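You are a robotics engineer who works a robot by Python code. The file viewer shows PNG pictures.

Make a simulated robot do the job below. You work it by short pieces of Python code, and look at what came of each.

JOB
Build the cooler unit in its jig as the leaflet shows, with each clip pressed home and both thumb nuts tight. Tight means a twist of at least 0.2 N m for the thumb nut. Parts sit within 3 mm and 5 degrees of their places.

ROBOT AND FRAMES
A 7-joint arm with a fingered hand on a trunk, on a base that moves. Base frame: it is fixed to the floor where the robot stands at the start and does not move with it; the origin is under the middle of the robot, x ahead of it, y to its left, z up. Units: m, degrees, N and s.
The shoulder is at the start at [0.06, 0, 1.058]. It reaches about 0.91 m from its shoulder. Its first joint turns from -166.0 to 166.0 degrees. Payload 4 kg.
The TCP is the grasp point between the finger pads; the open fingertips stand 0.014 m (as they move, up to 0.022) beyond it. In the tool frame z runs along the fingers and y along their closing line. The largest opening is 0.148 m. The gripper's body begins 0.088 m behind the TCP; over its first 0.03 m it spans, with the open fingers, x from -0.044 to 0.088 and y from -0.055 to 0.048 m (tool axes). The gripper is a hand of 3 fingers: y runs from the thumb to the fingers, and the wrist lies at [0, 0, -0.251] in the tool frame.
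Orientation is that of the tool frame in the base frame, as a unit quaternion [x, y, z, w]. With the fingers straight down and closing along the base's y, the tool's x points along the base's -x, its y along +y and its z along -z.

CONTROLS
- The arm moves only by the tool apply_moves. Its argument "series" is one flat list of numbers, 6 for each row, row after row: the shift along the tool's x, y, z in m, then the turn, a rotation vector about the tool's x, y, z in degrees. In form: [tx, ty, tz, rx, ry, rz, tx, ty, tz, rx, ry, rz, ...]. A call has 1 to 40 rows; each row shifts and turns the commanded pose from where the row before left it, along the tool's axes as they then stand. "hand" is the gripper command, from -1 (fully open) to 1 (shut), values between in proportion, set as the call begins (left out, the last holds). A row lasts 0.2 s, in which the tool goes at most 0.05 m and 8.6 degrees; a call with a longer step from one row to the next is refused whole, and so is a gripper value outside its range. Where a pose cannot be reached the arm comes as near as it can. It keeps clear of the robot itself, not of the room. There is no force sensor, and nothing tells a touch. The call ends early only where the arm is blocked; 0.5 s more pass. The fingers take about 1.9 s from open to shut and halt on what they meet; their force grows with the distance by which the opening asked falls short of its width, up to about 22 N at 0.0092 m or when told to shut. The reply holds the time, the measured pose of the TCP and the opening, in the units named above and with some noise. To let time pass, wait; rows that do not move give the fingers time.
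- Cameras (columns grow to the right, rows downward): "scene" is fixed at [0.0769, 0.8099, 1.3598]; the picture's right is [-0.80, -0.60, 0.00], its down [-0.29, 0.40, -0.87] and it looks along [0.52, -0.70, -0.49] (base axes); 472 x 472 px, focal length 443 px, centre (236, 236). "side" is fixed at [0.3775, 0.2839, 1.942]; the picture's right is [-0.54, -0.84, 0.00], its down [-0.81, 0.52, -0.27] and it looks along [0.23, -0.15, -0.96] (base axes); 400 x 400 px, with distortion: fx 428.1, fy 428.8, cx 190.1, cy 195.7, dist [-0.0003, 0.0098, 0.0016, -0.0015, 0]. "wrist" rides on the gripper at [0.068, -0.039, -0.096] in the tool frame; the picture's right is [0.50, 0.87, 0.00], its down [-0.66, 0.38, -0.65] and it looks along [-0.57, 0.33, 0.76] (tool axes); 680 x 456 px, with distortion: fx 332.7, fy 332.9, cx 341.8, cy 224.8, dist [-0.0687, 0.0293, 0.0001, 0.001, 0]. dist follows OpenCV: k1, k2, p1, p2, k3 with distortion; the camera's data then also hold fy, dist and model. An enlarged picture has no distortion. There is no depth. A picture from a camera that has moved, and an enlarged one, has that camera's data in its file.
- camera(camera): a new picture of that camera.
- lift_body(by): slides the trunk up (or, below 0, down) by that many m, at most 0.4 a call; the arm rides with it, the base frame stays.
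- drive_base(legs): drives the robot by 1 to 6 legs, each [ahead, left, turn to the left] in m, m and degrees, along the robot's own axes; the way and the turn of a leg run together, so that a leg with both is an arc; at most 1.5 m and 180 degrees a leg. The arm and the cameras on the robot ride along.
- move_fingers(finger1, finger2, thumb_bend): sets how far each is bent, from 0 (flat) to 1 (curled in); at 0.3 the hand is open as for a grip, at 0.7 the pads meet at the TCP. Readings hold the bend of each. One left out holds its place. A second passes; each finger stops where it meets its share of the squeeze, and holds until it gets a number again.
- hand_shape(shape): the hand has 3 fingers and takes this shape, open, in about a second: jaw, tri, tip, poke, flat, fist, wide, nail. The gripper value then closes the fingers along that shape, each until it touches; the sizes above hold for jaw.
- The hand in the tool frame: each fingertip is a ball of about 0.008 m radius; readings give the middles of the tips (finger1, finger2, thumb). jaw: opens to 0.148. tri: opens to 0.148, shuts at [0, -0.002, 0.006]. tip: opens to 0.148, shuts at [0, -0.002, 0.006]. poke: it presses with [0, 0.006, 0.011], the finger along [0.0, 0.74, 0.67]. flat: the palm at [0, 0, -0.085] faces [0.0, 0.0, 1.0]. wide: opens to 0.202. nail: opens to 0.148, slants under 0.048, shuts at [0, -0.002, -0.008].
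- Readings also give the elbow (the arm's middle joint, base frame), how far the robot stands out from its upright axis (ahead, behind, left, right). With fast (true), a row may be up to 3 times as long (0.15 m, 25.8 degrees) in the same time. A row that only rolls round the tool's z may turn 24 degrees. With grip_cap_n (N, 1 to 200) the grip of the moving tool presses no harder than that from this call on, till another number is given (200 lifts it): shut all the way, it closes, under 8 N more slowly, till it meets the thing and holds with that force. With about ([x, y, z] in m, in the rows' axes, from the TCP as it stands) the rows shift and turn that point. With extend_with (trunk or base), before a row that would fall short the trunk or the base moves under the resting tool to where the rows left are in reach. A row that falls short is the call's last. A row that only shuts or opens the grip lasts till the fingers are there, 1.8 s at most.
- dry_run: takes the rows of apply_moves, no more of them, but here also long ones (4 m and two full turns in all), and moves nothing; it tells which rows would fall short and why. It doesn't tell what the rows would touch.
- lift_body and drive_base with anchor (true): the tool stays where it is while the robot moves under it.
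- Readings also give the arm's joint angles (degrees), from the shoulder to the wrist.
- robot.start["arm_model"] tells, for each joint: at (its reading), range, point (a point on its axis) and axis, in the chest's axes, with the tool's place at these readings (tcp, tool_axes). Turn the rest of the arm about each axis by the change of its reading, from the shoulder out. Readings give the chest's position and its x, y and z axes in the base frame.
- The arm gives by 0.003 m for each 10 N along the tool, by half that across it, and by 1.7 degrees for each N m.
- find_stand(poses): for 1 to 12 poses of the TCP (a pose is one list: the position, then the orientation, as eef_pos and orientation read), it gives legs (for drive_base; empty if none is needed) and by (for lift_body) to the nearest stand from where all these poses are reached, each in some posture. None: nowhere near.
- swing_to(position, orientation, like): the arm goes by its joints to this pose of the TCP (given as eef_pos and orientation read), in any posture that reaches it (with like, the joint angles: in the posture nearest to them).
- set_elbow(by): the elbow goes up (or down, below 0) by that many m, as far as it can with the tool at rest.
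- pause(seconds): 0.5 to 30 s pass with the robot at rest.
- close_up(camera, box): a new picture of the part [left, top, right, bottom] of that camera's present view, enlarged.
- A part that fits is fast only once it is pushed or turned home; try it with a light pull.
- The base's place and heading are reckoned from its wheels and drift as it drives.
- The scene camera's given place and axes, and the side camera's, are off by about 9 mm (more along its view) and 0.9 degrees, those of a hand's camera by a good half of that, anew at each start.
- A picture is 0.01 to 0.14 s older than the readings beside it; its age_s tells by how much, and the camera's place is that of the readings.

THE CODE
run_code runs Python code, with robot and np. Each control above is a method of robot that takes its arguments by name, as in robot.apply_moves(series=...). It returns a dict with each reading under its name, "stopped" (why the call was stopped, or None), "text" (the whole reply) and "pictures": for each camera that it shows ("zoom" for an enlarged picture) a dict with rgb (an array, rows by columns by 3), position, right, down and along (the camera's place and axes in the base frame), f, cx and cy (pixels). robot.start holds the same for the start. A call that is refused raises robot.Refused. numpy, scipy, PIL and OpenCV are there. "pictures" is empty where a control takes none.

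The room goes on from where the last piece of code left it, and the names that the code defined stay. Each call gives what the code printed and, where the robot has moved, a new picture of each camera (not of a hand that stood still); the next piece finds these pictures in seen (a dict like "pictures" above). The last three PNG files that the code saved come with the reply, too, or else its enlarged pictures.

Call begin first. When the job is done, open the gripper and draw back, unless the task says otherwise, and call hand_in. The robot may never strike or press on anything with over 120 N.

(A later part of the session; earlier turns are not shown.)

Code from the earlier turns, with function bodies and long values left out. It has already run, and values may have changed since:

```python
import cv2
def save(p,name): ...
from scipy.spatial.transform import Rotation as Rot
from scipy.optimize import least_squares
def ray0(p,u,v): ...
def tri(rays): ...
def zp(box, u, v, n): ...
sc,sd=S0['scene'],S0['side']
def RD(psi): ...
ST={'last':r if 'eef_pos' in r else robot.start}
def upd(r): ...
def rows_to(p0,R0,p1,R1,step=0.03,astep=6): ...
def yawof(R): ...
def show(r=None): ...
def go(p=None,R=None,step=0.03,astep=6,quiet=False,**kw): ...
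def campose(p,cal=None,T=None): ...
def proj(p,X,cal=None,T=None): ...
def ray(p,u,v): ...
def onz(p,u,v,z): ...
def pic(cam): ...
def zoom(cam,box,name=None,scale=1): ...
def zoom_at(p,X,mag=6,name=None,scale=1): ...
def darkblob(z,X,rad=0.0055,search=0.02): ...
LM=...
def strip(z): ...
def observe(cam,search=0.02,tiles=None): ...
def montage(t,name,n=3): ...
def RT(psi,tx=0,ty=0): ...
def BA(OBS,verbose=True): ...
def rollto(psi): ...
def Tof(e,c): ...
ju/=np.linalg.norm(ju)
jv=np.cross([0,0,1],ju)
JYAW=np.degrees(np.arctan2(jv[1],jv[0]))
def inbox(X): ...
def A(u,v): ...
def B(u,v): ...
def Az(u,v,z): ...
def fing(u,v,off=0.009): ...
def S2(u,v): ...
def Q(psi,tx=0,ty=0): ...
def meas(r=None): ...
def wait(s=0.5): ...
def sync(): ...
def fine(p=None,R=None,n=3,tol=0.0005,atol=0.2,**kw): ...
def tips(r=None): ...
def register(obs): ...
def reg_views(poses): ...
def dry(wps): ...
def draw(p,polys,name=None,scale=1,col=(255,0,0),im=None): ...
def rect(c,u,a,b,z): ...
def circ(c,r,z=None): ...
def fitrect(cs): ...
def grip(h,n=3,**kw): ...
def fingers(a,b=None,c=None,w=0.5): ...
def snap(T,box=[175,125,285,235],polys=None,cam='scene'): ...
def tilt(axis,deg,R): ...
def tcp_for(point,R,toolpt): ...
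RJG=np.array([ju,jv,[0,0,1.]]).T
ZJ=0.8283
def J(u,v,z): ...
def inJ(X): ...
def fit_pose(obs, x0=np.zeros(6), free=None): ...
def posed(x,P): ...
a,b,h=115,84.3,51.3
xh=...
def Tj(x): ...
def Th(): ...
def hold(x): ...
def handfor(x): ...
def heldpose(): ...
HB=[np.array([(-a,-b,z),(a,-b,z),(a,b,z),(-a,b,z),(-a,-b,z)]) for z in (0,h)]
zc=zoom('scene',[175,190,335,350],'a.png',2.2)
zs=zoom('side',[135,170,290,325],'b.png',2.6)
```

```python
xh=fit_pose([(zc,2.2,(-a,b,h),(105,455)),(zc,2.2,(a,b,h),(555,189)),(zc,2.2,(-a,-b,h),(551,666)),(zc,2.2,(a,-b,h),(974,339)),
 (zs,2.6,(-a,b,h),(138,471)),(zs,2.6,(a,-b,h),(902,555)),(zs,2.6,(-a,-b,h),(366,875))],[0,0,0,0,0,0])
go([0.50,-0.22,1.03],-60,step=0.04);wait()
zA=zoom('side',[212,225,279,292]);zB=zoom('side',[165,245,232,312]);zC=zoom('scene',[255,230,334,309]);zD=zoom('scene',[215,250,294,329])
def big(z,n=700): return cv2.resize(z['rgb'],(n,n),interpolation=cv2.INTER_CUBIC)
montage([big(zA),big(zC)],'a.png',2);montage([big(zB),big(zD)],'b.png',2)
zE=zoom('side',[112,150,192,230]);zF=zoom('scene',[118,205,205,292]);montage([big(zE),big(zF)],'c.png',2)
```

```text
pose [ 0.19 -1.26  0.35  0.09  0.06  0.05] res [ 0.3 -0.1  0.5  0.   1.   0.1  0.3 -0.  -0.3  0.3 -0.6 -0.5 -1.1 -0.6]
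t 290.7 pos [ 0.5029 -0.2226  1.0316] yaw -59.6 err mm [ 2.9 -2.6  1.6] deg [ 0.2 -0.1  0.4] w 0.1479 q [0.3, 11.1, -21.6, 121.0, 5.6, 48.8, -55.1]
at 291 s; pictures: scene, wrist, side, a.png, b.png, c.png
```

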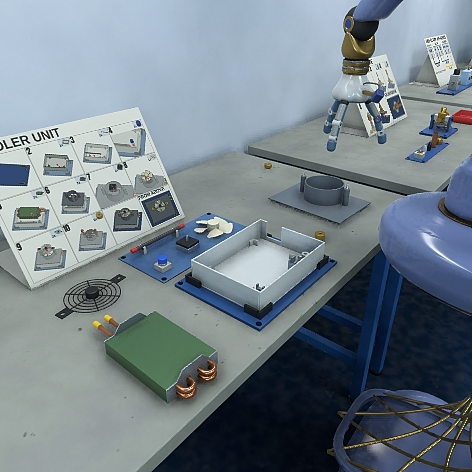

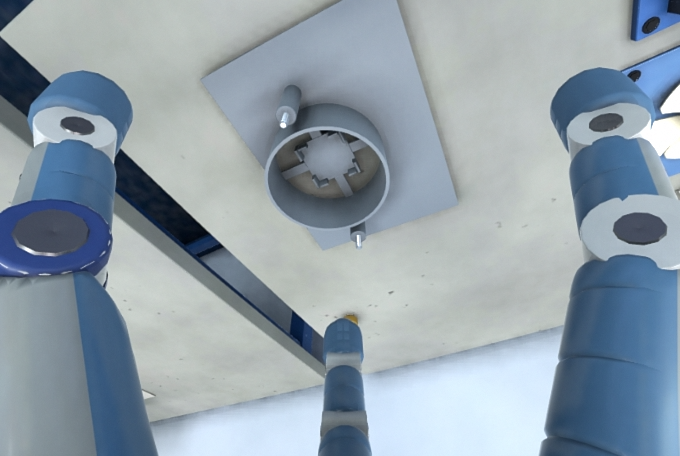

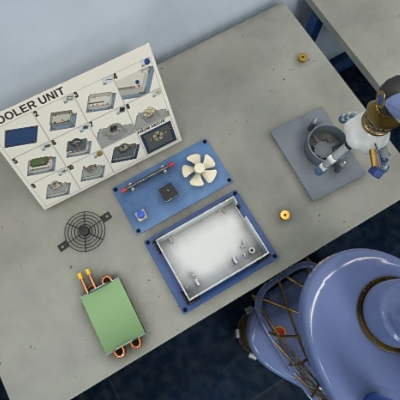

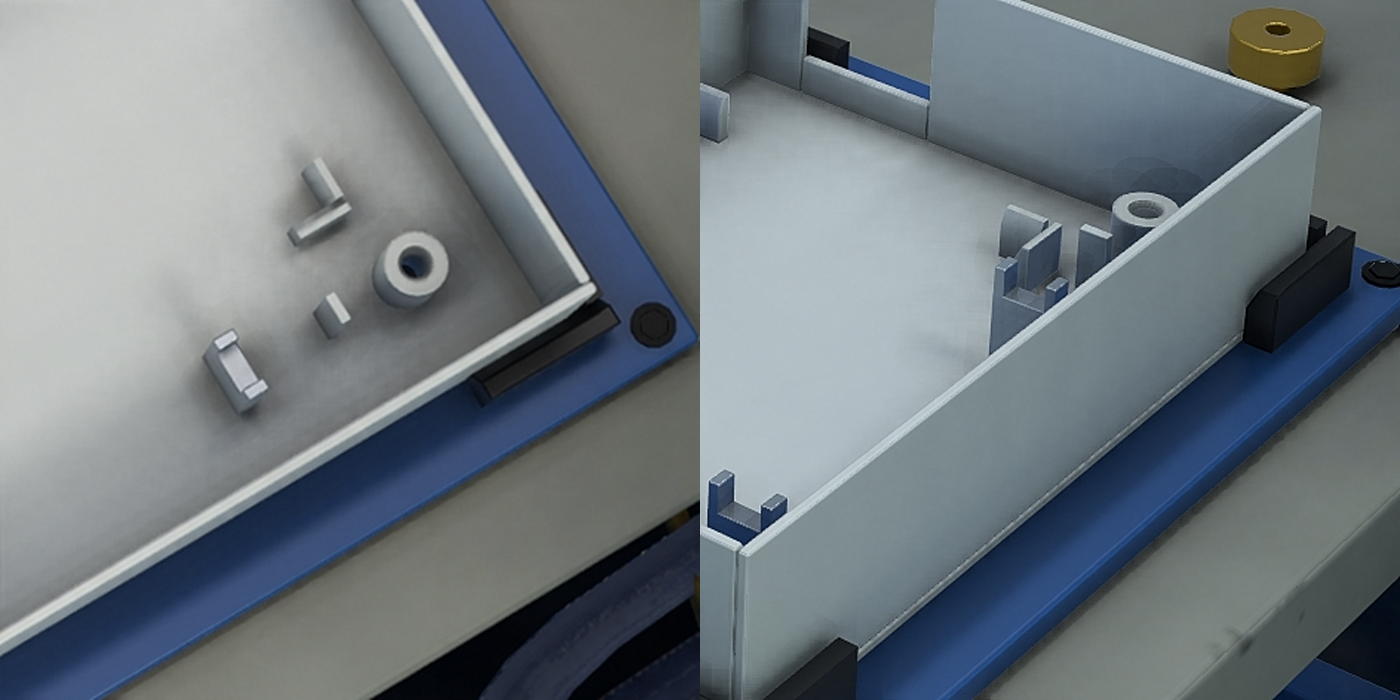

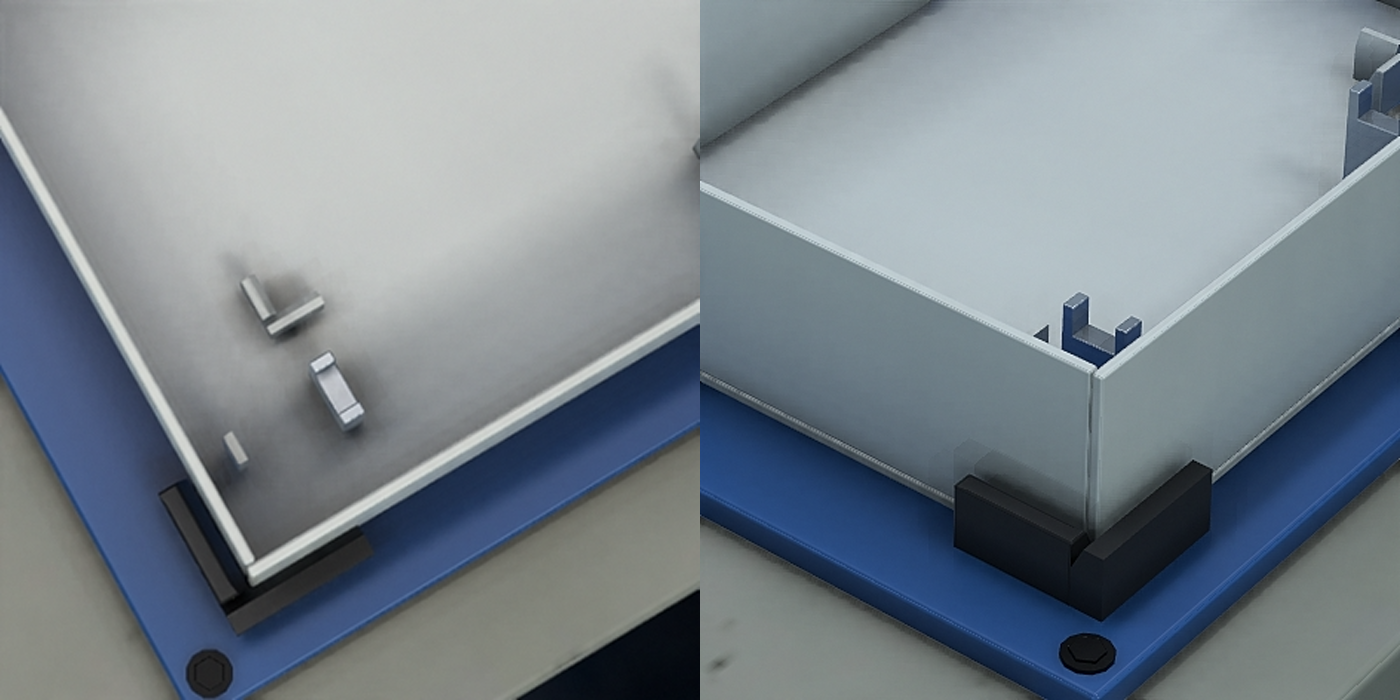

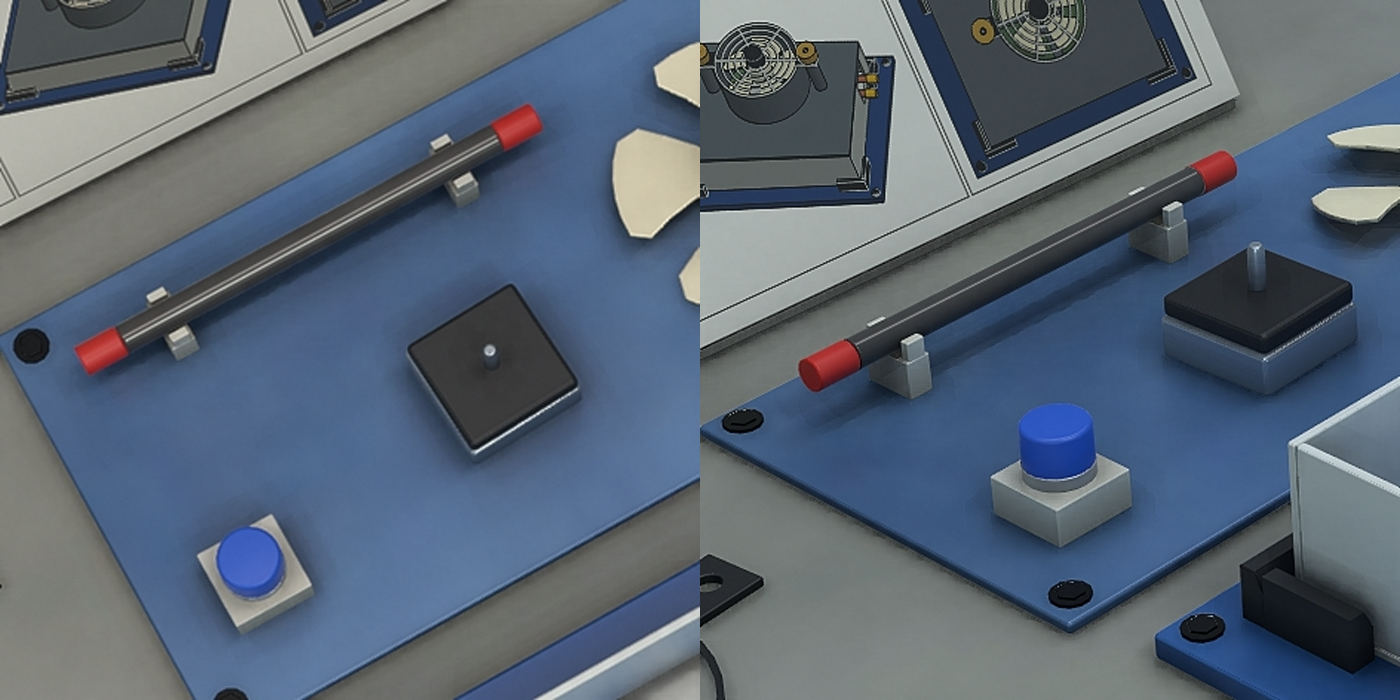

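```python
def T2(zs_,uv1,zc_,uv2,n=700,off=700):
    s1=n/zs_['rgb'].shape[1];s2=n/zc_['rgb'].shape[1]
    X,e=tri([ray(zs_,uv1[0]/s1,uv1[1]/s1),ray(zc_,(uv2[0]-off)/s2,uv2[1]/s2)]);return X,e
def Z1(z,uv,zz,n=700,off=0):
    s=n/z['rgb'].shape[1];return onz(z,(uv[0]-off)/s,uv[1]/s,zz)
F={}
for k,z1,u1,z2,u2 in [('cRf',zA,(226,339),zC,(1007,262)),('cRn',zA,(256,390),zC,(1057,285)),('cRsad',zA,(237,369),zC,(1032,298)),('sock',zA,(416,263),zC,(1146,209)),('stopR',zA,(337,308),zC,(1096,232)),
 ('cLf',zB,(322,362),zD,(1076,299)),('cLn',zB,(351,413),zD,(1128,324)),('cLsad',zB,(336,389),zD,(1101,339)),
 ('rodL',zE,(83,361),zF,(812,375)),('rodR',zE,(536,118),zF,(1227,165)),('capTop',zE,(248,558),zF,(1056,422)),('capBlk',zE,(240,621),zF,(1060,512)),
 ('shaft',zE,(490,351),zF,(1256,246)),('mNL',zE,(472,449),zF,(1265,334)),('mFL',zE,(406,350),zF,(1164,296)),('mNR',zE,(579,386),zF,(1353,288)),('mNLb',zE,(477,464),zF,(1265,395))]:
    X,e=T2(z1,u1,z2,u2);F[k]=X;print(k,X,inJ(X),e)
print('stopL',inJ(Z1(zB,(235,447),F['stopR'][2])))
print('rod len',np.linalg.norm(F['rodL']-F['rodR']),'dia',np.linalg.norm(Z1(zE,(300,233),F['rodL'][2])-Z1(zE,(312,257),F['rodL'][2])))
print('cap dia',np.linalg.norm(Z1(zE,(217,558),F['capTop'][2])-Z1(zE,(280,558),F['capTop'][2])),'sock od/id',np.linalg.norm(Z1(zA,(384,263),F['sock'][2])-Z1(zA,(448,263),F['sock'][2])),np.linalg.norm(Z1(zA,(399,263),F['sock'][2])-Z1(zA,(433,263),F['sock'][2])))
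for k,z,uv in [('NR bracket',zA,(294,246)),('NRb',zA,(303,168)),('NL',zB,(325,305)),('NLb',zB,(243,285))]: print(k,inJ(Z1(z,uv,ZJ+0.008)))
```

```text
cRf [0.4548 0.1078 0.8616] [ 34.9 -50.2  33.3] [0.03, 0.03]
cRn [0.4408 0.1086 0.861 ] [ 34.7 -64.1  32.7] [0.1, 0.1]
cRsad [0.4475 0.1084 0.8548] [ 34.6 -57.4  26.5] [0.28, 0.28]
sock [0.4459 0.0571 0.8545] [ 85.9 -57.   26.2] [0.0, 0.0]
stopR [0.4468 0.0805 0.8592] [ 62.6 -57.1  30.9] [0.08, 0.08]
cLf [0.4591 0.2179 0.8615] [-75.2 -50.2  33.2] [0.02, 0.02]
cLn [0.4454 0.2185 0.8613] [-75.3 -63.9  33. ] [0.04, 0.04]
cLsad [0.4524 0.218  0.8541] [-75.1 -56.8  25.8] [0.04, 0.04]
rodL [0.764  0.2601 0.8413] [-129.3  252.9   13. ] [0.09, 0.09]
rodR [0.7575 0.1012 0.8415] [ 29.7 252.6  13.2] [0.05, 0.05]
capTop [0.6803 0.2491 0.8521] [-115.1  169.7   23.8] [0.1, 0.1]
capBlk [0.6695 0.2605 0.8343] [-126.   158.5    6. ] [0.2, 0.2]
shaft [0.6953 0.155  0.858 ] [-21.6 188.3  29.7] [0.02, 0.02]
mNL [0.6753 0.1743 0.8455] [-40.1 167.6  17.2] [0.05, 0.05]
mFL [0.7131 0.1749 0.8448] [-42.2 205.3  16.5] [0.07, 0.07]
mNR [0.676  0.1362 0.8425] [ -2.1 169.8  14.2] [0.32, 0.32]
mNLb [0.6763 0.1739 0.8251] [-39.7 168.6  -3.2] [0.52, 0.52]
stopL [-102.9  -56.9   30.9]
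rod len 0.15904507946507965 dia 0.008768990216640703
cap dia 0.018837815207173838 sock od/id 0.015636485298959783 0.00830688281278329
NR bracket [ 65.6 -37.    8. ]
NRb [ 78.  -21.5   8. ]
NL [-66.3 -36.8   8. ]
NLb [-81.2 -22.6   8. ]
at 291 s; pictures: none, as the robot has not moved
```

```python
go([0.52,-0.12,1.05],-40,step=0.04,quiet=True)
r=upd(robot.drive_base(legs=[[0.003,0.20,0]]));print(r['robot x, y, heading'],r['stopped']);sync()
o=reg_views([([0.58,0.13,1.03],RT(-32)),([0.66,0.04,0.98],RT(30)),([0.66,0.2,1.0],RT(-120)),([0.62,0.24,0.97],RT(-60))])
show();save(pic('wrist'),'a.png')
```

```text
[0.1013, 0.0968, 0.1] None
['tNL', 'tFR', 'tNR']
['tNL', 'tFL', 'tFR']
['tFR', 'tNR']
['jFL', 'tNL', 'tFL', 'tFR', 'tNR']
reg mm [ 1.0222 -0.5525  0.0219] deg 0.002759813336215809 rms 0.43976967126973016 13
t 307.0 pos [0.6195 0.2433 0.9685] yaw -60.3 err mm [0. 0. 0.] deg [0. 0. 0.] w 0.1479 q [-29.2, 33.5, -16.1, 98.8, 11.5, 49.2, -21.3]
at 307 s; pictures: scene, wrist, side, a.png
```

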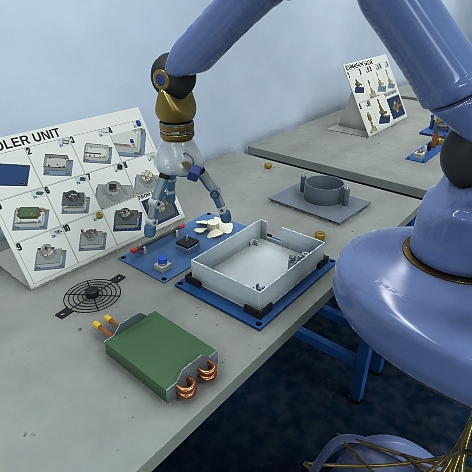

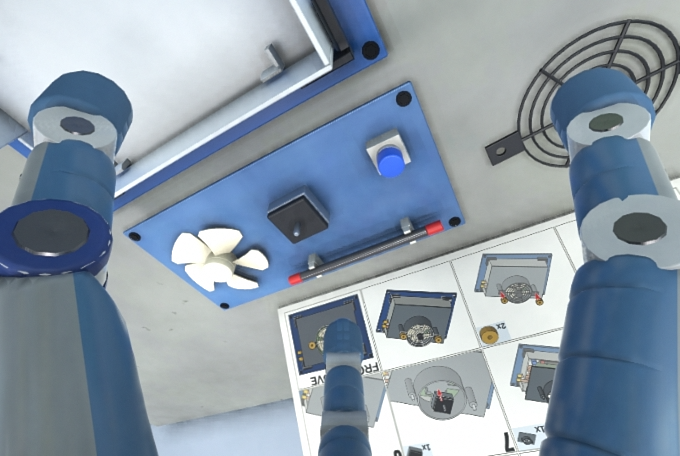

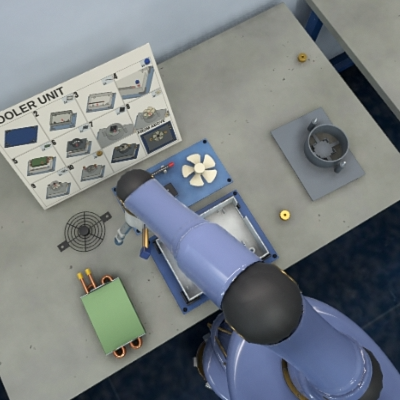

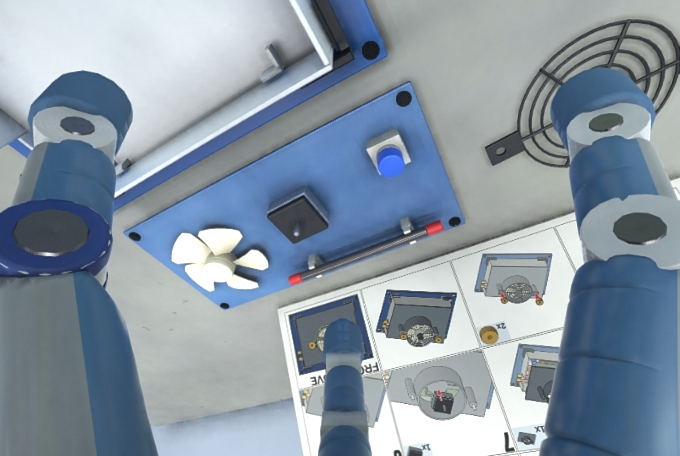

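```python
go([0.72,0.23,0.93],JYAW-30);go([0.72,0.23,0.91],step=0.005);wait(1)
p0=ST['p'].copy()
def probe():
    p=pic('wrist');z=zoom_at(p,LM['tFL'],6);b=darkblob(z,LM['tFL'],search=0.01)
    e=(LM['tFL']-onz(z,b[1],b[2],LM['tFL'][2]))*1000 if b else np.full(3,np.nan)
    pm,Rm=meas();print('cmd',((ST['p']-p0)*1000).round(1),'read',((pm-p0)*1000).round(1),'act',((pm-p0)*1000+e)[:2].round(1),'rot',np.degrees(Rot.from_matrix(Rm@ST['R'].T).as_rotvec()).round(2),ST['last']['joint angles'])
probe()
for ax in range(3):
    for s in [1,1,1,1,-1,-1,-1,-1]:
        d=np.zeros(3);d[ax]=s*0.001;go(ST['p']+d,quiet=True);wait(0.6);probe()
save(pic('wrist'),'a.png');save(pic('wrist'),'b.png') if 0 else None
```

```text
t 308.5 pos [0.7183 0.2289 0.9314] yaw -32.2 err mm [-1.7 -1.1  1.4] deg [0.2 0.4 0.1] w 0.1479 q [-17.0, 50.3, -7.6, 73.3, 7.4, 57.0, -49.4]
t 309.6 pos [0.7185 0.2299 0.9089] yaw -32.2 err mm [-1.5 -0.1 -1.1] deg [0.2 0.4 0.1] w 0.1479 q [-16.9, 52.5, -7.3, 73.3, 7.5, 54.8, -49.3]
cmd [0. 0. 0.] read [-1.5 -0.2 -0.9] act [-1.3 -0.6] rot [0.17 0.19 0.08] [-16.9, 52.4, -7.3, 73.4, 7.5, 54.8, -49.3]
cmd [1. 0. 0.] read [ 1.6 -0.1  0.7] act [ 2.6 -0.2] rot [0.17 0.19 0.08] [-16.8, 52.7, -7.3, 72.9, 7.5, 55.0, -49.3]
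cmd [2. 0. 0.] read [ 0.5  0.4 -0.3] act [0.3 0.6] rot [0.17 0.19 0.08] [-16.8, 52.9, -7.3, 72.5, 7.5, 55.2, -49.3]
cmd [3. 0. 0.] read [ 2.7 -0.1  1.2] act [ 3.9 -0.9] rot [0.17 0.19 0.08] [-16.7, 53.0, -7.3, 72.2, 7.5, 55.4, -49.4]
cmd [4. 0. 0.] read [3.2 0.7 0.2] act [3.6 0.5] rot [ 0.32  0.27 -0.03] [-16.7, 53.2, -7.3, 71.9, 7.5, 55.5, -49.3]
cmd [3. 0. 0.] read [ 3.1 -1.1  0.6] act [ 4.7 -1.9] rot [ 0.32  0.27 -0.03] [-16.6, 52.9, -7.2, 72.4, 7.4, 55.3, -49.4]
cmd [2. 0. 0.] read [ 2.4 -1.2  0.6] act [ 2.8 -1.7] rot [0.21 0.3  0.08] [-16.6, 52.8, -7.2, 72.7, 7.4, 55.1, -49.4]
cmd [1. 0. 0.] read [-1.7 -1.3 -0.5] act [-1.2 -1. ] rot [0.28 0.16 0.08] [-16.8, 52.5, -7.2, 73.2, 7.4, 54.9, -49.3]
cmd [0. 0. 0.] read [-1.7 -1.3 -0.5] act [-1.2 -1. ] rot [0.28 0.16 0.08] [-16.8, 52.5, -7.2, 73.1, 7.4, 54.9, -49.3]
cmd [0. 1. 0.] read [-1.7 -1.3 -0.5] act [-1.2 -1. ] rot [0.28 0.16 0.08] [-16.8, 52.5, -7.2, 73.1, 7.4, 54.9, -49.3]
cmd [0. 2. 0.] read [-0.5  0.8  0.9] act [0.6 0.4] rot [0.28 0.16 0.08] [-16.9, 52.7, -7.2, 72.9, 7.4, 55.0, -49.2]
cmd [0. 3. 0.] read [0.1 2.5 0.6] act [0.4 2.3] rot [0.28 0.16 0.08] [-17.0, 52.6, -7.2, 73.0, 7.4, 55.0, -49.1]
cmd [0. 4. 0.] read [0.1 2.5 0.6] act [0.4 2.4] rot [0.28 0.16 0.08] [-17.0, 52.6, -7.2, 73.0, 7.4, 55.0, -49.1]
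cmd [0. 3. 0.] read [0.1 2.5 0.6] act [0.4 2.3] rot [0.28 0.16 0.08] [-17.0, 52.6, -7.2, 73.0, 7.4, 55.0, -49.1]
cmd [0. 2. 0.] read [-2.1  0.6 -0.5] act [-1.5  0.4] rot [0.28 0.16 0.08] [-17.0, 52.5, -7.2, 73.3, 7.4, 54.8, -49.1]
cmd [0. 1. 0.] read [-2.   0.6 -0.5] act [-1.4  0.4] rot [0.28 0.16 0.08] [-17.0, 52.5, -7.2, 73.3, 7.4, 54.8, -49.1]
cmd [0. 0. 0.] read [-1.2 -0.5  0.4] act [ 0.3 -1.3] rot [ 0.28  0.16 -0.03] [-16.7, 52.5, -7.2, 73.3, 7.4, 54.8, -49.3]
cmd [0. 0. 1.] read [ 0.  -1.1  1.2] act [ 1.6 -1.8] rot [ 0.28  0.16 -0.03] [-16.7, 52.5, -7.2, 73.2, 7.4, 54.9, -49.3]
cmd [0. 0. 2.] read [1.  0.1 3.6] act [2.2 0.1] rot [ 0.28  0.16 -0.03] [-16.8, 52.4, -7.2, 73.1, 7.4, 55.1, -49.3]
cmd [0. 0. 3.] read [-0.6 -0.   3.1] act [0.4 0.3] rot [ 0.28  0.16 -0.03] [-16.8, 52.3, -7.2, 73.0, 7.4, 55.2, -49.3]
cmd [0. 0. 4.] read [-0.1 -0.3  4.1] act [ 0.8 -0.6] rot [ 0.28  0.16 -0.03] [-16.8, 52.3, -7.2, 73.0, 7.3, 55.3, -49.2]
cmd [0. 0. 3.] read [0.8 0.2 3. ] act [1.5 0.3] rot [ 0.28  0.16 -0.03] [-16.8, 52.4, -7.2, 73.0, 7.3, 55.2, -49.2]
cmd [0. 0. 2.] read [0.8 0.2 3. ] act [1.5 0.3] rot [ 0.28  0.16 -0.03] [-16.8, 52.4, -7.2, 73.0, 7.3, 55.2, -49.2]
cmd [0. 0. 1.] read [-1.  -0.9  0.6] act [ 0.1 -2. ] rot [0.32 0.27 0.08] [-16.7, 52.4, -7.2, 73.2, 7.3, 54.9, -49.3]
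cmd [0. 0. 0.] read [-1.  -0.1  0.3] act [-1.6 -0.4] rot [0.17 0.19 0.08] [-16.7, 52.5, -7.1, 73.2, 7.4, 54.8, -49.3]
at 336 s; pictures: scene, wrist, side, a.png
```

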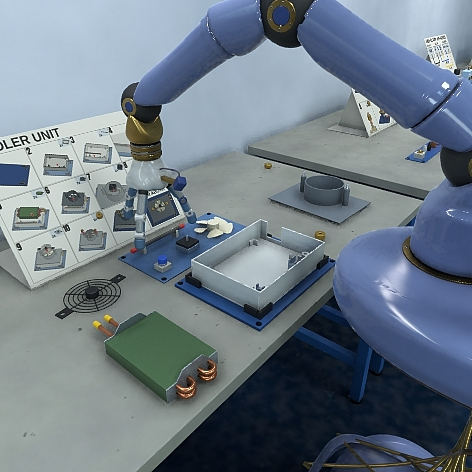

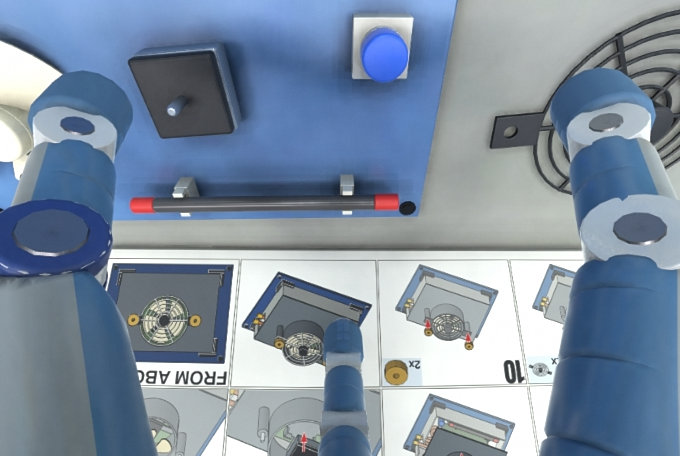

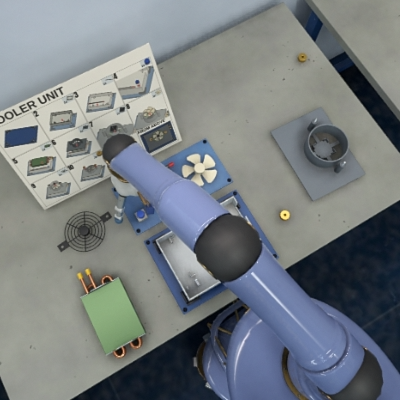

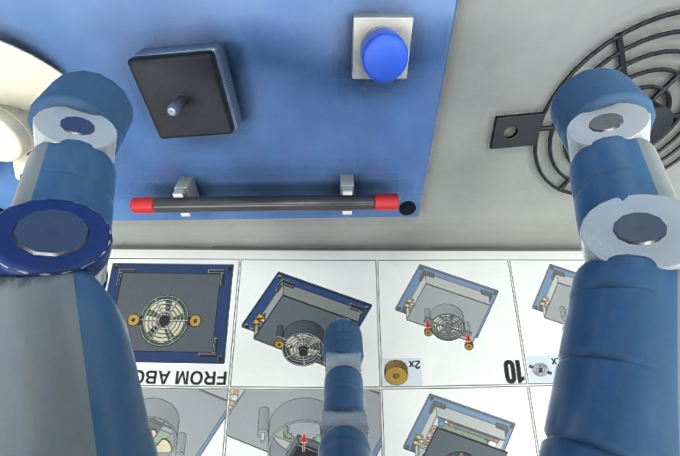

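```python
print('leaflet',tri([ray(sd,183,140),ray(sc,184.5,218)]),tri([ray(sd,150,43),ray(sc,138,108)]))
def az(R,a): # world direction of a tool azimuth
    return R@np.array([np.cos(np.radians(a)),np.sin(np.radians(a)),0])
RODC=(F['rodL']+F['rodR'])/2;ru=F['rodR']-F['rodL'];ru/=np.linalg.norm(ru);RY=np.degrees(np.arctan2(ru[0],-ru[1]));print(RODC,RY)
E2=np.array([np.cos(np.radians(150)),np.sin(np.radians(150)),0])
RG=RD(RY-30);G=tcp_for(RODC,RG,0.0045*E2+[0,0,0.006])
go(hand=0.55,quiet=True);wait(1.5)
go(G+[0,0,0.05],RG,quiet=True);go(G+[0,0,0.018],step=0.005);wait()
print([inJ(t) for t in tips()],inJ(RODC))
p=pic('wrist');draw(p,[np.array([F['rodL'],F['rodR']]),F['rodL'],F['rodR']],'a.png',1.5)
```

```text
leaflet (array([0.8119, 0.0381, 0.8197]), [1.66, 1.66]) (array([0.9599, 0.03  , 1.0825]), [1.05, 1.05])
[0.7607 0.1807 0.8414] -2.362394486331717
t 343.1 pos [0.7555 0.1798 0.8654] yaw -32.2 err mm [-0.7 -1.1  0. ] deg [0.4 0.1 0.2] w 0.0326 q [-10.4, 61.8, -6.3, 63.1, 7.1, 55.6, -54.0]
[array([-70.1, 234.7,  30.7]), array([-48.8, 271.3,  30.3]), array([-28.1, 235.4,  31.7])] [-49.8 252.7  13.1]
at 344 s; pictures: scene, wrist, side, a.png
```

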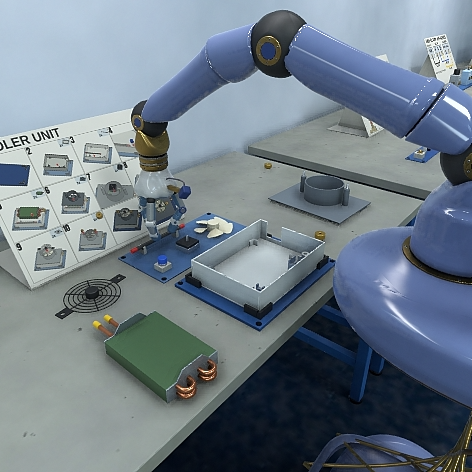

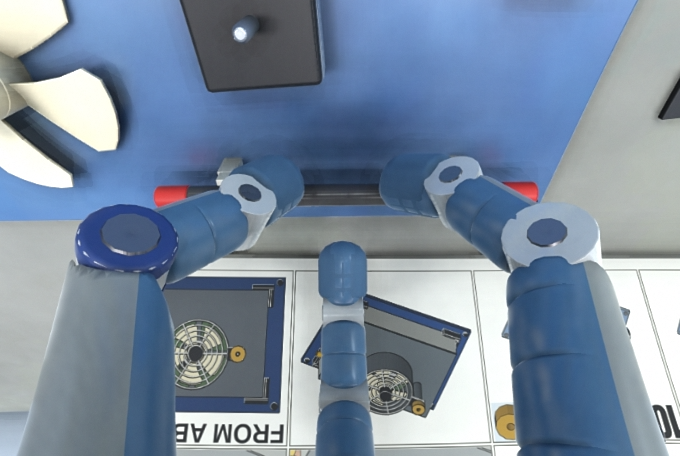

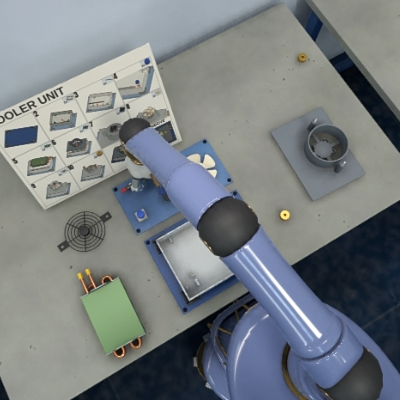

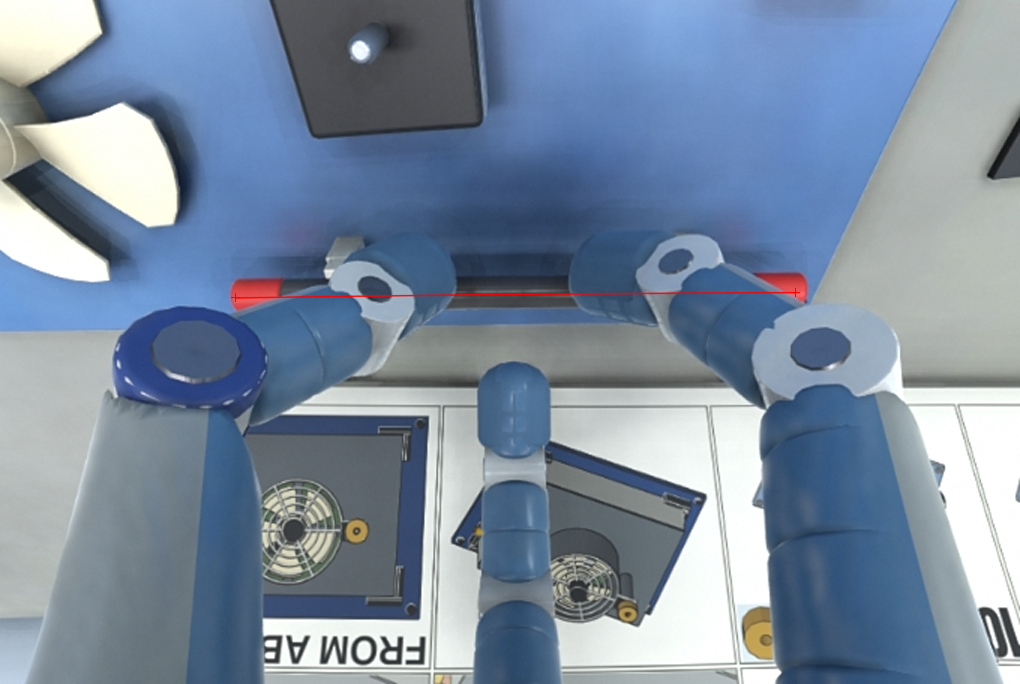

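```python
go(G+[0.0005,0.001,0],step=0.004);wait();print([inJ(t) for t in tips()])
T=[draw(pic('wrist'),[F['rodL'],F['rodR']])]
grip(1,grip_cap_n=15);T.append(draw(pic('wrist'),[F['rodL'],F['rodR']]))
go(ST['p']+[0,0,0.03],step=0.004);wait();T.append(pic('wrist')['rgb']);print(ST['last']['fingertips'])
z=zoom('scene',[110,190,210,290]);T.append(cv2.resize(z['rgb'],(456,456)));T[-1]=np.pad(T[-1],((0,0),(0,224),(0,0)))
montage(T,'a.png',2)
```

```text
t 345.0 pos [0.7557 0.1805 0.8483] yaw -32.2 err mm [-1.  -1.4  0.9] deg [0.4 0.1 0.2] w 0.0326 q [-10.4, 63.6, -6.1, 62.8, 7.1, 54.2, -53.9]
[array([-70.9, 235.1,  13.2]), array([-49.6, 271.7,  12.8]), array([-28.9, 235.8,  14.2])]
w 0.0084 tips [[6.2, 1.4, 5.4], [-14.0, 7.4, 5.9], [0.0, -9.5, 4.9]]
t 349.9 pos [0.7577 0.1823 0.8767] yaw -32.3 err mm [ 1.   0.4 -0.7] deg [0.3 0.2 0.1] w 0.0085 q [-10.4, 60.8, -6.1, 62.9, 6.8, 56.8, -53.7]
[[0.0062, 0.0014, 0.0054], [-0.014, 0.0074, 0.0059], [0.0, -0.0097, 0.0039]]
at 350 s; pictures: scene, wrist, side, a.png
```

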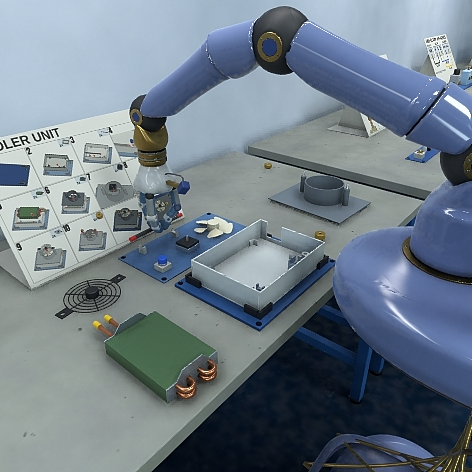

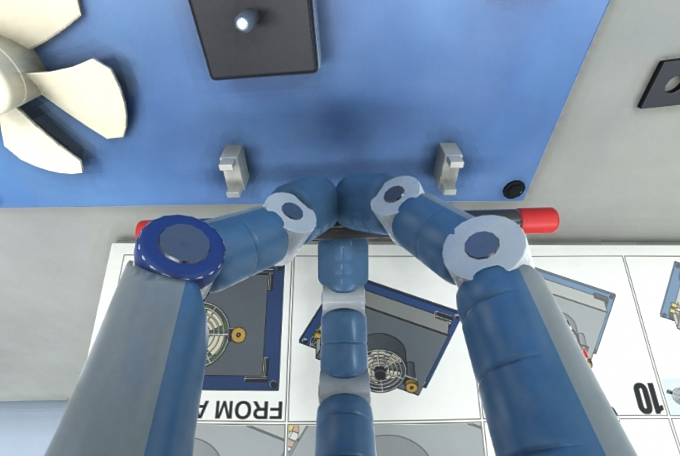

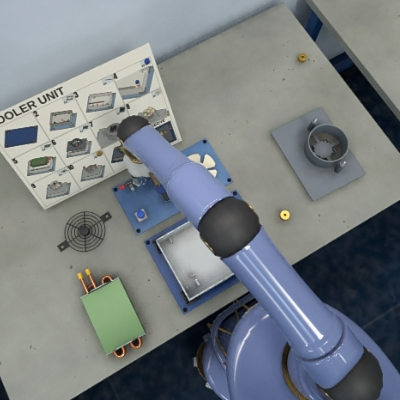

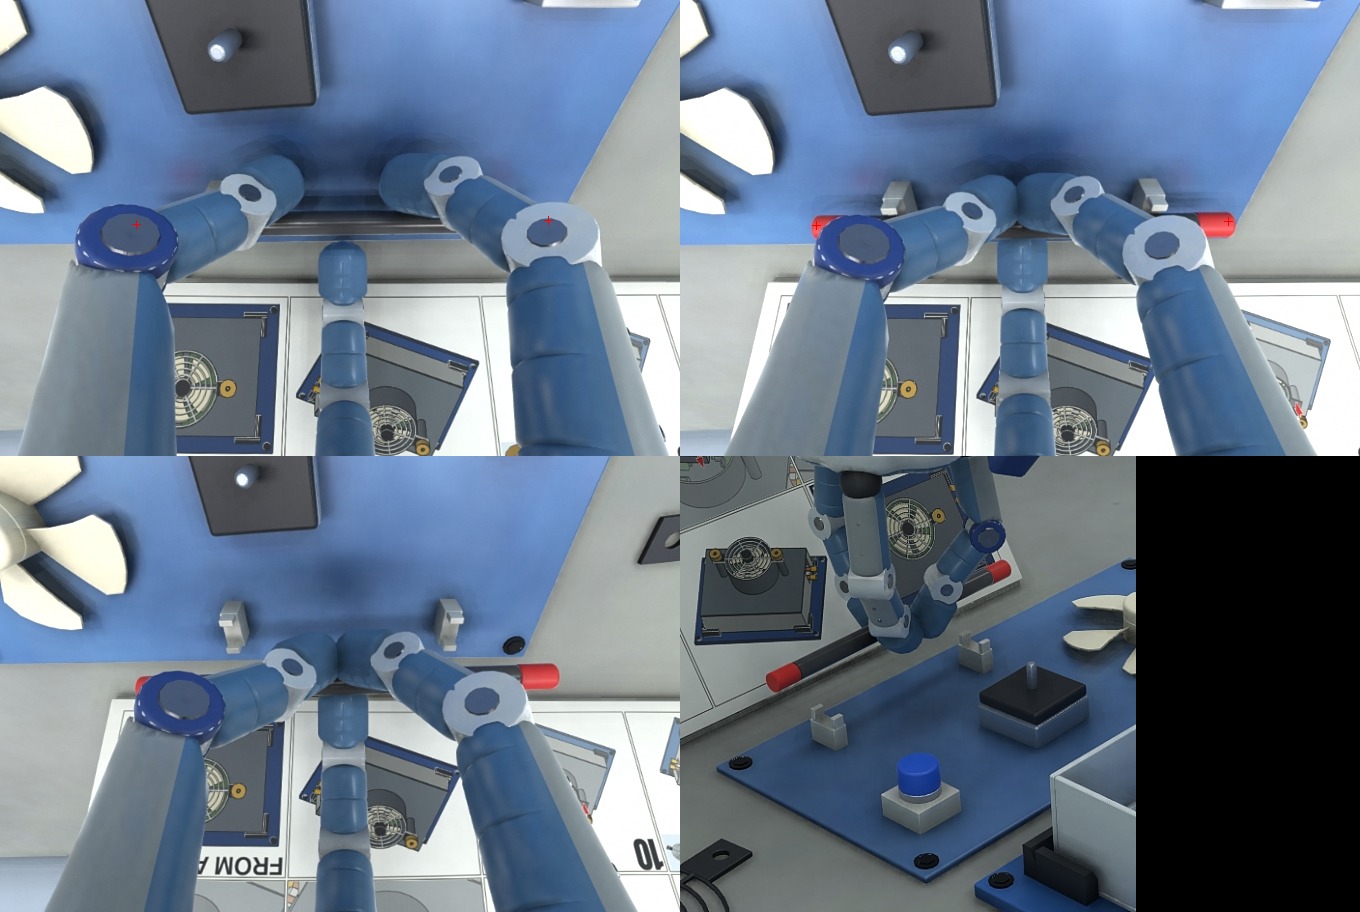

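```python
go(ST['p']+[-0.01,0,0.06],step=0.012,quiet=True)
RP=tilt(ju,-22,RD(JYAW-30));print(RP[:,2])
RT0=0.0045*E2+np.array([0,0,0.006])
go(tcp_for(J(-20.2,-50,105),RP,RT0),RP,step=0.02)
go(tcp_for(J(-20.2,-57.1,68),RP,RT0),RP,step=0.006);wait()
zc=zoom('scene',[235,215,330,310],'a.png',2)
zw1=zoom('wrist',[100,140,340,301]);zw2=zoom('wrist',[350,140,590,301]);montage([zw1['rgb'],zw2['rgb']],'b.png',2)
```

```text
[-0.3743  0.0146 -0.9272]
t 355.4 pos [0.4547 0.1592 0.9405] yaw -30.2 err mm [-0.4 -3.8 -0. ] deg [ 0.4 -0.   0.1] w 0.0083 q [-13.8, 27.2, -7.1, 120.5, 8.8, 54.5, -57.1]
t 357.2 pos [0.4485 0.1627 0.9028] yaw -30.2 err mm [ 0.4 -0.6 -0.7] deg [0.4 0.1 0.1] w 0.0083 q [-13.3, 32.1, -6.0, 121.8, 9.9, 48.5, -57.9]
at 358 s; pictures: scene, wrist, side, a.png, b.png
```

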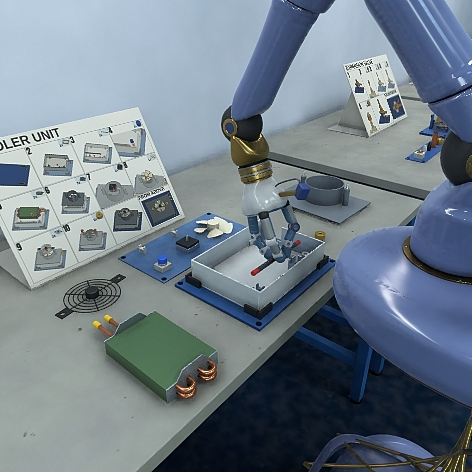

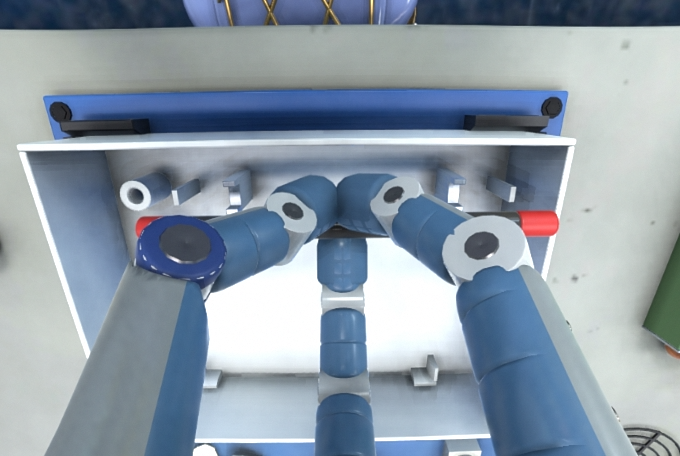

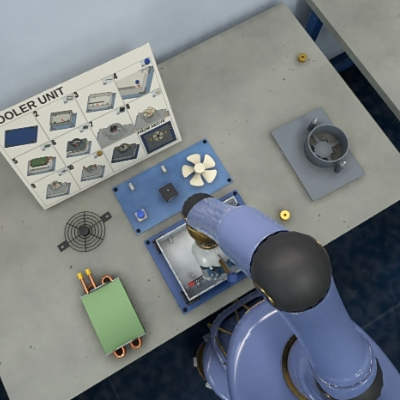

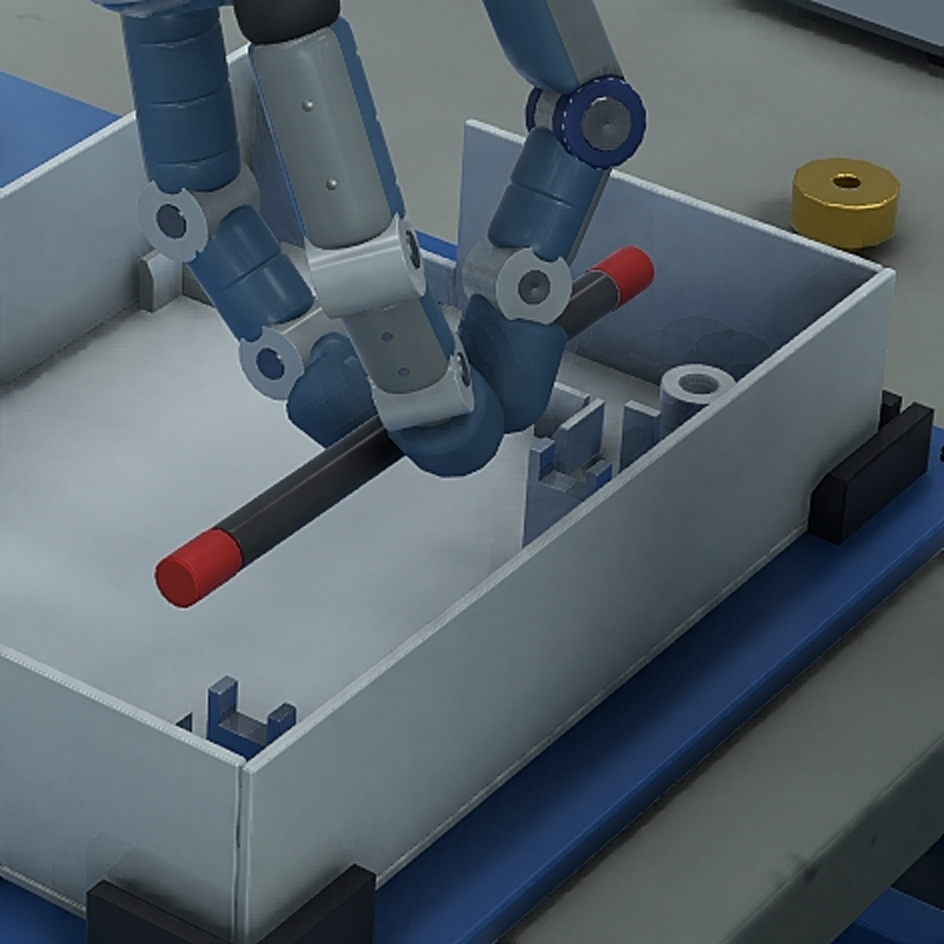

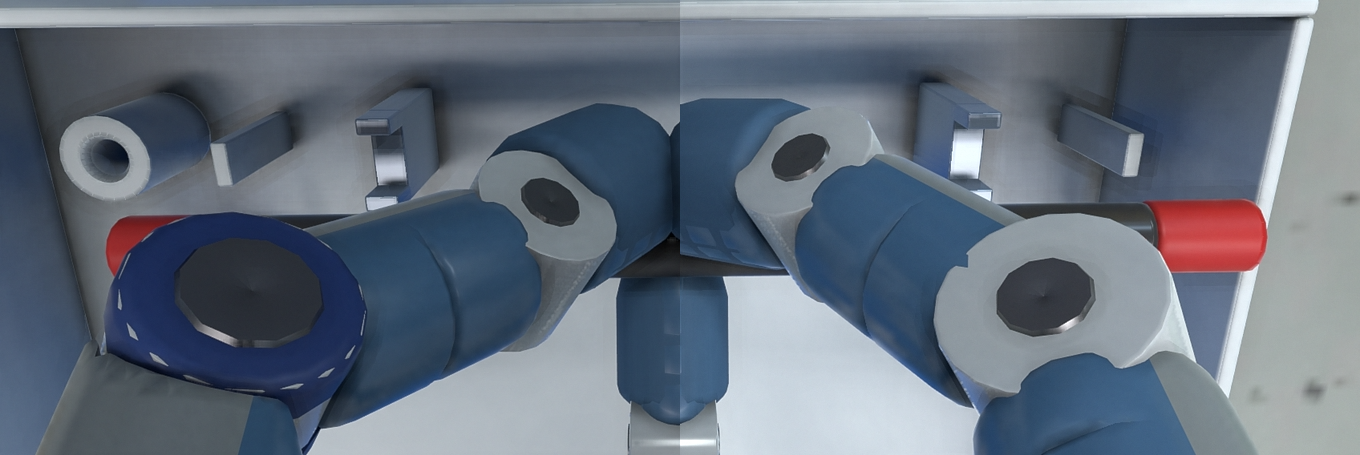

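```python
def localize(obs,verbose=True,yaw=False):
    # obs: (pic,X,(u,v)) from the hand camera at one stand-still; returns world correction of the hand
    c=meas()[0]
    def Tm(e): return Tof(np.r_[e[:3],0,0,e[3]],c)
    def res(e):
        out=[]
        for z,X,uv in obs:
            T=Tm(e)@z['T'];o,R=campose(z,None,T);out+=list((proj(z,X,None,T)-uv)/z['f']*((X-o)@R[:,2])*1000/0.2)
        return np.r_[out,e[:2]/0.003,e[2]/0.0012,e[3]/np.radians(0.25)]
    s=least_squares(res,np.zeros(4),x_scale=0.001,loss='soft_l1',f_scale=2)
    if verbose: print('loc mm',(s.x[:3]*1000).round(2),'yaw %.2f'%np.degrees(s.x[3]),'res',(res(s.x)[:-4]*0.2).round(1))
    return Tm(s.x)
F['stopL']=J(-102.9,-56.9,30.9)
C=localize([(zw1,F['sock'],(105,158)),(zw1,F['stopR'],(221,163)),(zw1,F['cRn'],(372,124)),(zw2,F['cLn'],(305,118)),(zw2,F['stopL'],(453,155))])
def fixed(z,C):
    z=dict(z);z['T']=C@z['T'];return z
zw1c,zw2c=fixed(zw1,C),fixed(zw2,C)
def cyl_pts(A,B,r,n=40):
    d=(B-A)/np.linalg.norm(B-A);e1=np.cross(d,[0.3,0.2,1] if abs(d[2])<0.9 else [1,0,0]);e1/=np.linalg.norm(e1);e2=np.cross(d,e1)
    t=np.linspace(0,2*np.pi,n,endpoint=False);c=r*(np.outer(np.cos(t),e1)+np.outer(np.sin(t),e2));return np.vstack([A+c,B+c])
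from scipy.spatial import ConvexHull
def hull_dist(uv,pts):
    H=ConvexHull(uv);return (pts@H.equations[:,:2].T+H.equations[:,2]).max(1)
def contours(mask,minA=150,stepn=4):
    cs,_=cv2.findContours(mask.astype(np.uint8),cv2.RETR_EXTERNAL,cv2.CHAIN_APPROX_NONE)
    out=[]
    for c in cs:
        if cv2.contourArea(c)>minA:
            P=c[::stepn,0].astype(float)+0.5;m=P.mean(0);d=P-m;out.append(P+0.45*d/np.linalg.norm(d,axis=1,keepdims=True))
    return out
def redmask(z):
    im=cv2.GaussianBlur(z['rgb'].astype(np.float32),(0,0),0.7);return (im[...,0]-np.maximum(im[...,1],im[...,2]))>0.28*im[...,0]+12
def fit_rod(pics,x0,fixL=None):
    data=[]
    for z in pics:
        for P in contours(redmask(z)):
            ends=[proj(z,J(x0[0]+s*73,x0[1],x0[2])) for s in (-1,1)];i=int(np.argmin([np.linalg.norm(e-P.mean(0)) for e in ends]))
            if np.linalg.norm(ends[i]-P.mean(0))<70: data.append((z,P,2*i-1))
    def ends(x,s,t):
        d=Rot.from_rotvec(np.radians([0,x[3],x[4]])).apply([1,0,0]);return J(*(x[:3]+s*d*t))
    def res(x):
        out=[]
        for z,P,s in data:
            A,B=ends(x,s,x[5]/2),ends(x,s,x[5]/2-x[6]);o,R=campose(z)
            out+=list(hull_dist(proj(z,cyl_pts(A,B,x[7]/2000)),P)/z['f']*((A-o)@R[:,2])*1000)
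        if fixL is not None: out+=list((x[5:]-fixL)*20)
        return np.array(out)
    s=least_squares(res,np.array(x0,float),loss='soft_l1',f_scale=0.3);s=least_squares(res,s.x,loss='cauchy',f_scale=0.2)
    print('rod',s.x.round(2),'n',len(data),'med',np.median(np.abs(res(s.x))).round(2));return s.x
xr=fit_rod([zc,zw1c,zw2c],[-20,-57,68,0,0,161,15,10])
```

```text
loc mm [-0.12 -1.05  0.01] yaw -0.03 res [-0.3 -0.   0.1 -0.   0.1  0.   0.1  0.2 -0.1 -0.2]
rod [-18.47 -54.08  67.16   2.52   1.06 160.01  13.89   9.56] n 4 med 0.09
at 358 s; pictures: none, as the robot has not moved
```

```python
def ortho(p,X,half,res=0.1):
    n=int(round(half/res));g=np.arange(-n,n+1)*res/1000
    U,V=np.meshgrid(g,g);P=X+U.reshape(-1,1)*ju+V.reshape(-1,1)*jv
    uv=(proj(p,P)-0.5).astype(np.float32).reshape(2*n+1,2*n+1,2)
    return cv2.remap(p['rgb'],uv[...,0],uv[...,1],cv2.INTER_LINEAR,borderMode=cv2.BORDER_REPLICATE)
TPL={}
def gradimg(im):
    g=cv2.GaussianBlur(im.astype(np.float32).mean(2),(0,0),1.5);return np.hypot(cv2.Sobel(g,cv2.CV_32F,1,0),cv2.Sobel(g,cv2.CV_32F,0,1))**0.7
def learn(name,p,X,half): TPL[name]=(X.copy(),half,ortho(p,X,half))
def track(name,p,search=4.0):
    X,half,t=TPL[name];im=ortho(p,X,half+search)
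    m=cv2.matchTemplate(gradimg(im),gradimg(t),cv2.TM_CCOEFF_NORMED);_,q,_,loc=cv2.minMaxLoc(m)
    d=(np.array(loc)-round(search/0.1))*0.1/1000
    return q,proj(p,X+d[0]*ju+d[1]*jv),d*1000,im
def autoloc(names,minq=0.55,T=None,verbose=True):
    p=pic('wrist');obs=[];info=[]
    for n in names:
        X=TPL[n][0];u,v=proj(p,X)
        if not(10<u<670 and 10<v<446): continue
        z=zoom_at(p,X,4);q,uv,d,im=track(n,z);info.append((n,round(q,2),d.round(1).tolist()))
        if T is not None: T.append(cv2.resize(im,(240,240)))
        if q>minq: obs.append((z,X,uv))
    if verbose: print(info)
    C=localize(obs,verbose) if obs else np.eye(4);ST['C']=C;return C
def truepose():
    T=ST['C']@Th()@ST['held'];return np.r_[inJ(T[:3,3]),np.degrees(Rot.from_matrix(RJG.T@T[:3,:3]).as_rotvec()).round(2)]
def holdC(x,C): ST['held']=np.linalg.inv(C@Th())@Tj(np.array(x,float));ST['C']=C
def nudge(xt,gain=1.0,step=0.003,rot=True,w=0.6):
    # shift the commanded pose by the error of the held part's true pose
    xt=np.array(xt,float);Tn=ST['C']@Th();Tt=Tj(xt)@np.linalg.inv(ST['held'])
    if rot:
        dR=Tt[:3,:3]@Tn[:3,:3].T;dp=Tt[:3,3]-Tn[:3,3]
    else:
        dR=np.eye(3);dp=J(*xt[:3])-(Tn@ST['held'])[:3,3]
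    dp[:2]*=gain
    r=go(ST['p']+dp,dR@ST['R'],step=step,quiet=True);wait(w);return r
learn('sock',zw1c,F['sock'],8.5);learn('stopL',zw2c,F['stopL'],5);learn('stopR',zw1c,F['stopR'],5);learn('cLn',zw2c,F['cLn'],3.5);learn('cRn',zw1c,F['cRn'],3.5)
p=fixed(pic('wrist'),C)
for k in ('jNL','jNR'):
    z=fixed(zoom_at(p,LM[k],4),C);learn(k,z,LM[k],6)
holdC([xr[0],xr[1],xr[2],0,xr[3],xr[4]],C)
nudge([-20.2,-57.1,52,0,0,0]);N=['sock','stopL','stopR','cLn','cRn','jNL','jNR'];T=[];autoloc(N,T=T);print(truepose())
nudge([-20.2,-57.1,43,0,0,0],gain=0.7,rot=False);autoloc(N,T=T);print(truepose());montage(T,'c.png',7)
zc=zoom('scene',[235,225,330,320],'a.png',2);zw1=fixed(zoom('wrist',[60,140,300,301]),ST['C']);zw2=fixed(zoom('wrist',[390,140,630,301]),ST['C']);montage([zw1['rgb'],zw2['rgb']],'b.png',2)
x=truepose();xr=fit_rod([zc,zw1,zw2],[x[0],x[1],x[2],x[4],x[5],160,13.9,9.56],fixL=[160,13.9,9.56])
```

```text
[('sock', 0.84, [-0.5, 0.2]), ('stopL', 0.37, [-0.9, -0.4]), ('stopR', 0.47, [-0.6, 0.1]), ('cLn', 0.83, [-1.0, -0.3]), ('cRn', 0.34, [-1.5, 2.3]), ('jNL', 0.92, [-0.8, -0.3]), ('jNR', 0.83, [-0.4, 0.3])]
loc mm [ 0.09 -0.76 -0.28] yaw -0.13 res [ 0.1  0.  -0.2  0.1  0.1 -0.1  0.  -0.1]
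[-20.7  -58.4   52.    -0.01  -0.01   0.35]
[('sock', 0.93, [1.0, -0.2]), ('stopL', 0.11, [3.1, -2.0]), ('stopR', 0.43, [0.9, -0.3]), ('cLn', 0.51, [0.1, -0.6]), ('cRn', 0.46, [0.5, -1.0]), ('jNL', 0.91, [0.2, -0.6]), ('jNR', 0.8, [1.4, -0.4])]
loc mm [ 0.54  0.59 -0.66] yaw -0.05 res [-0.1 -0.   0.   0.   0.1  0. ]
[-19.6  -57.1   43.3   -0.11   0.05   0.57]
rod [-19.15 -57.79  43.1   -0.03   2.02 160.    13.9    9.25] n 4 med 0.11
at 362 s; pictures: scene, wrist, side, c.png, a.png, b.png
```

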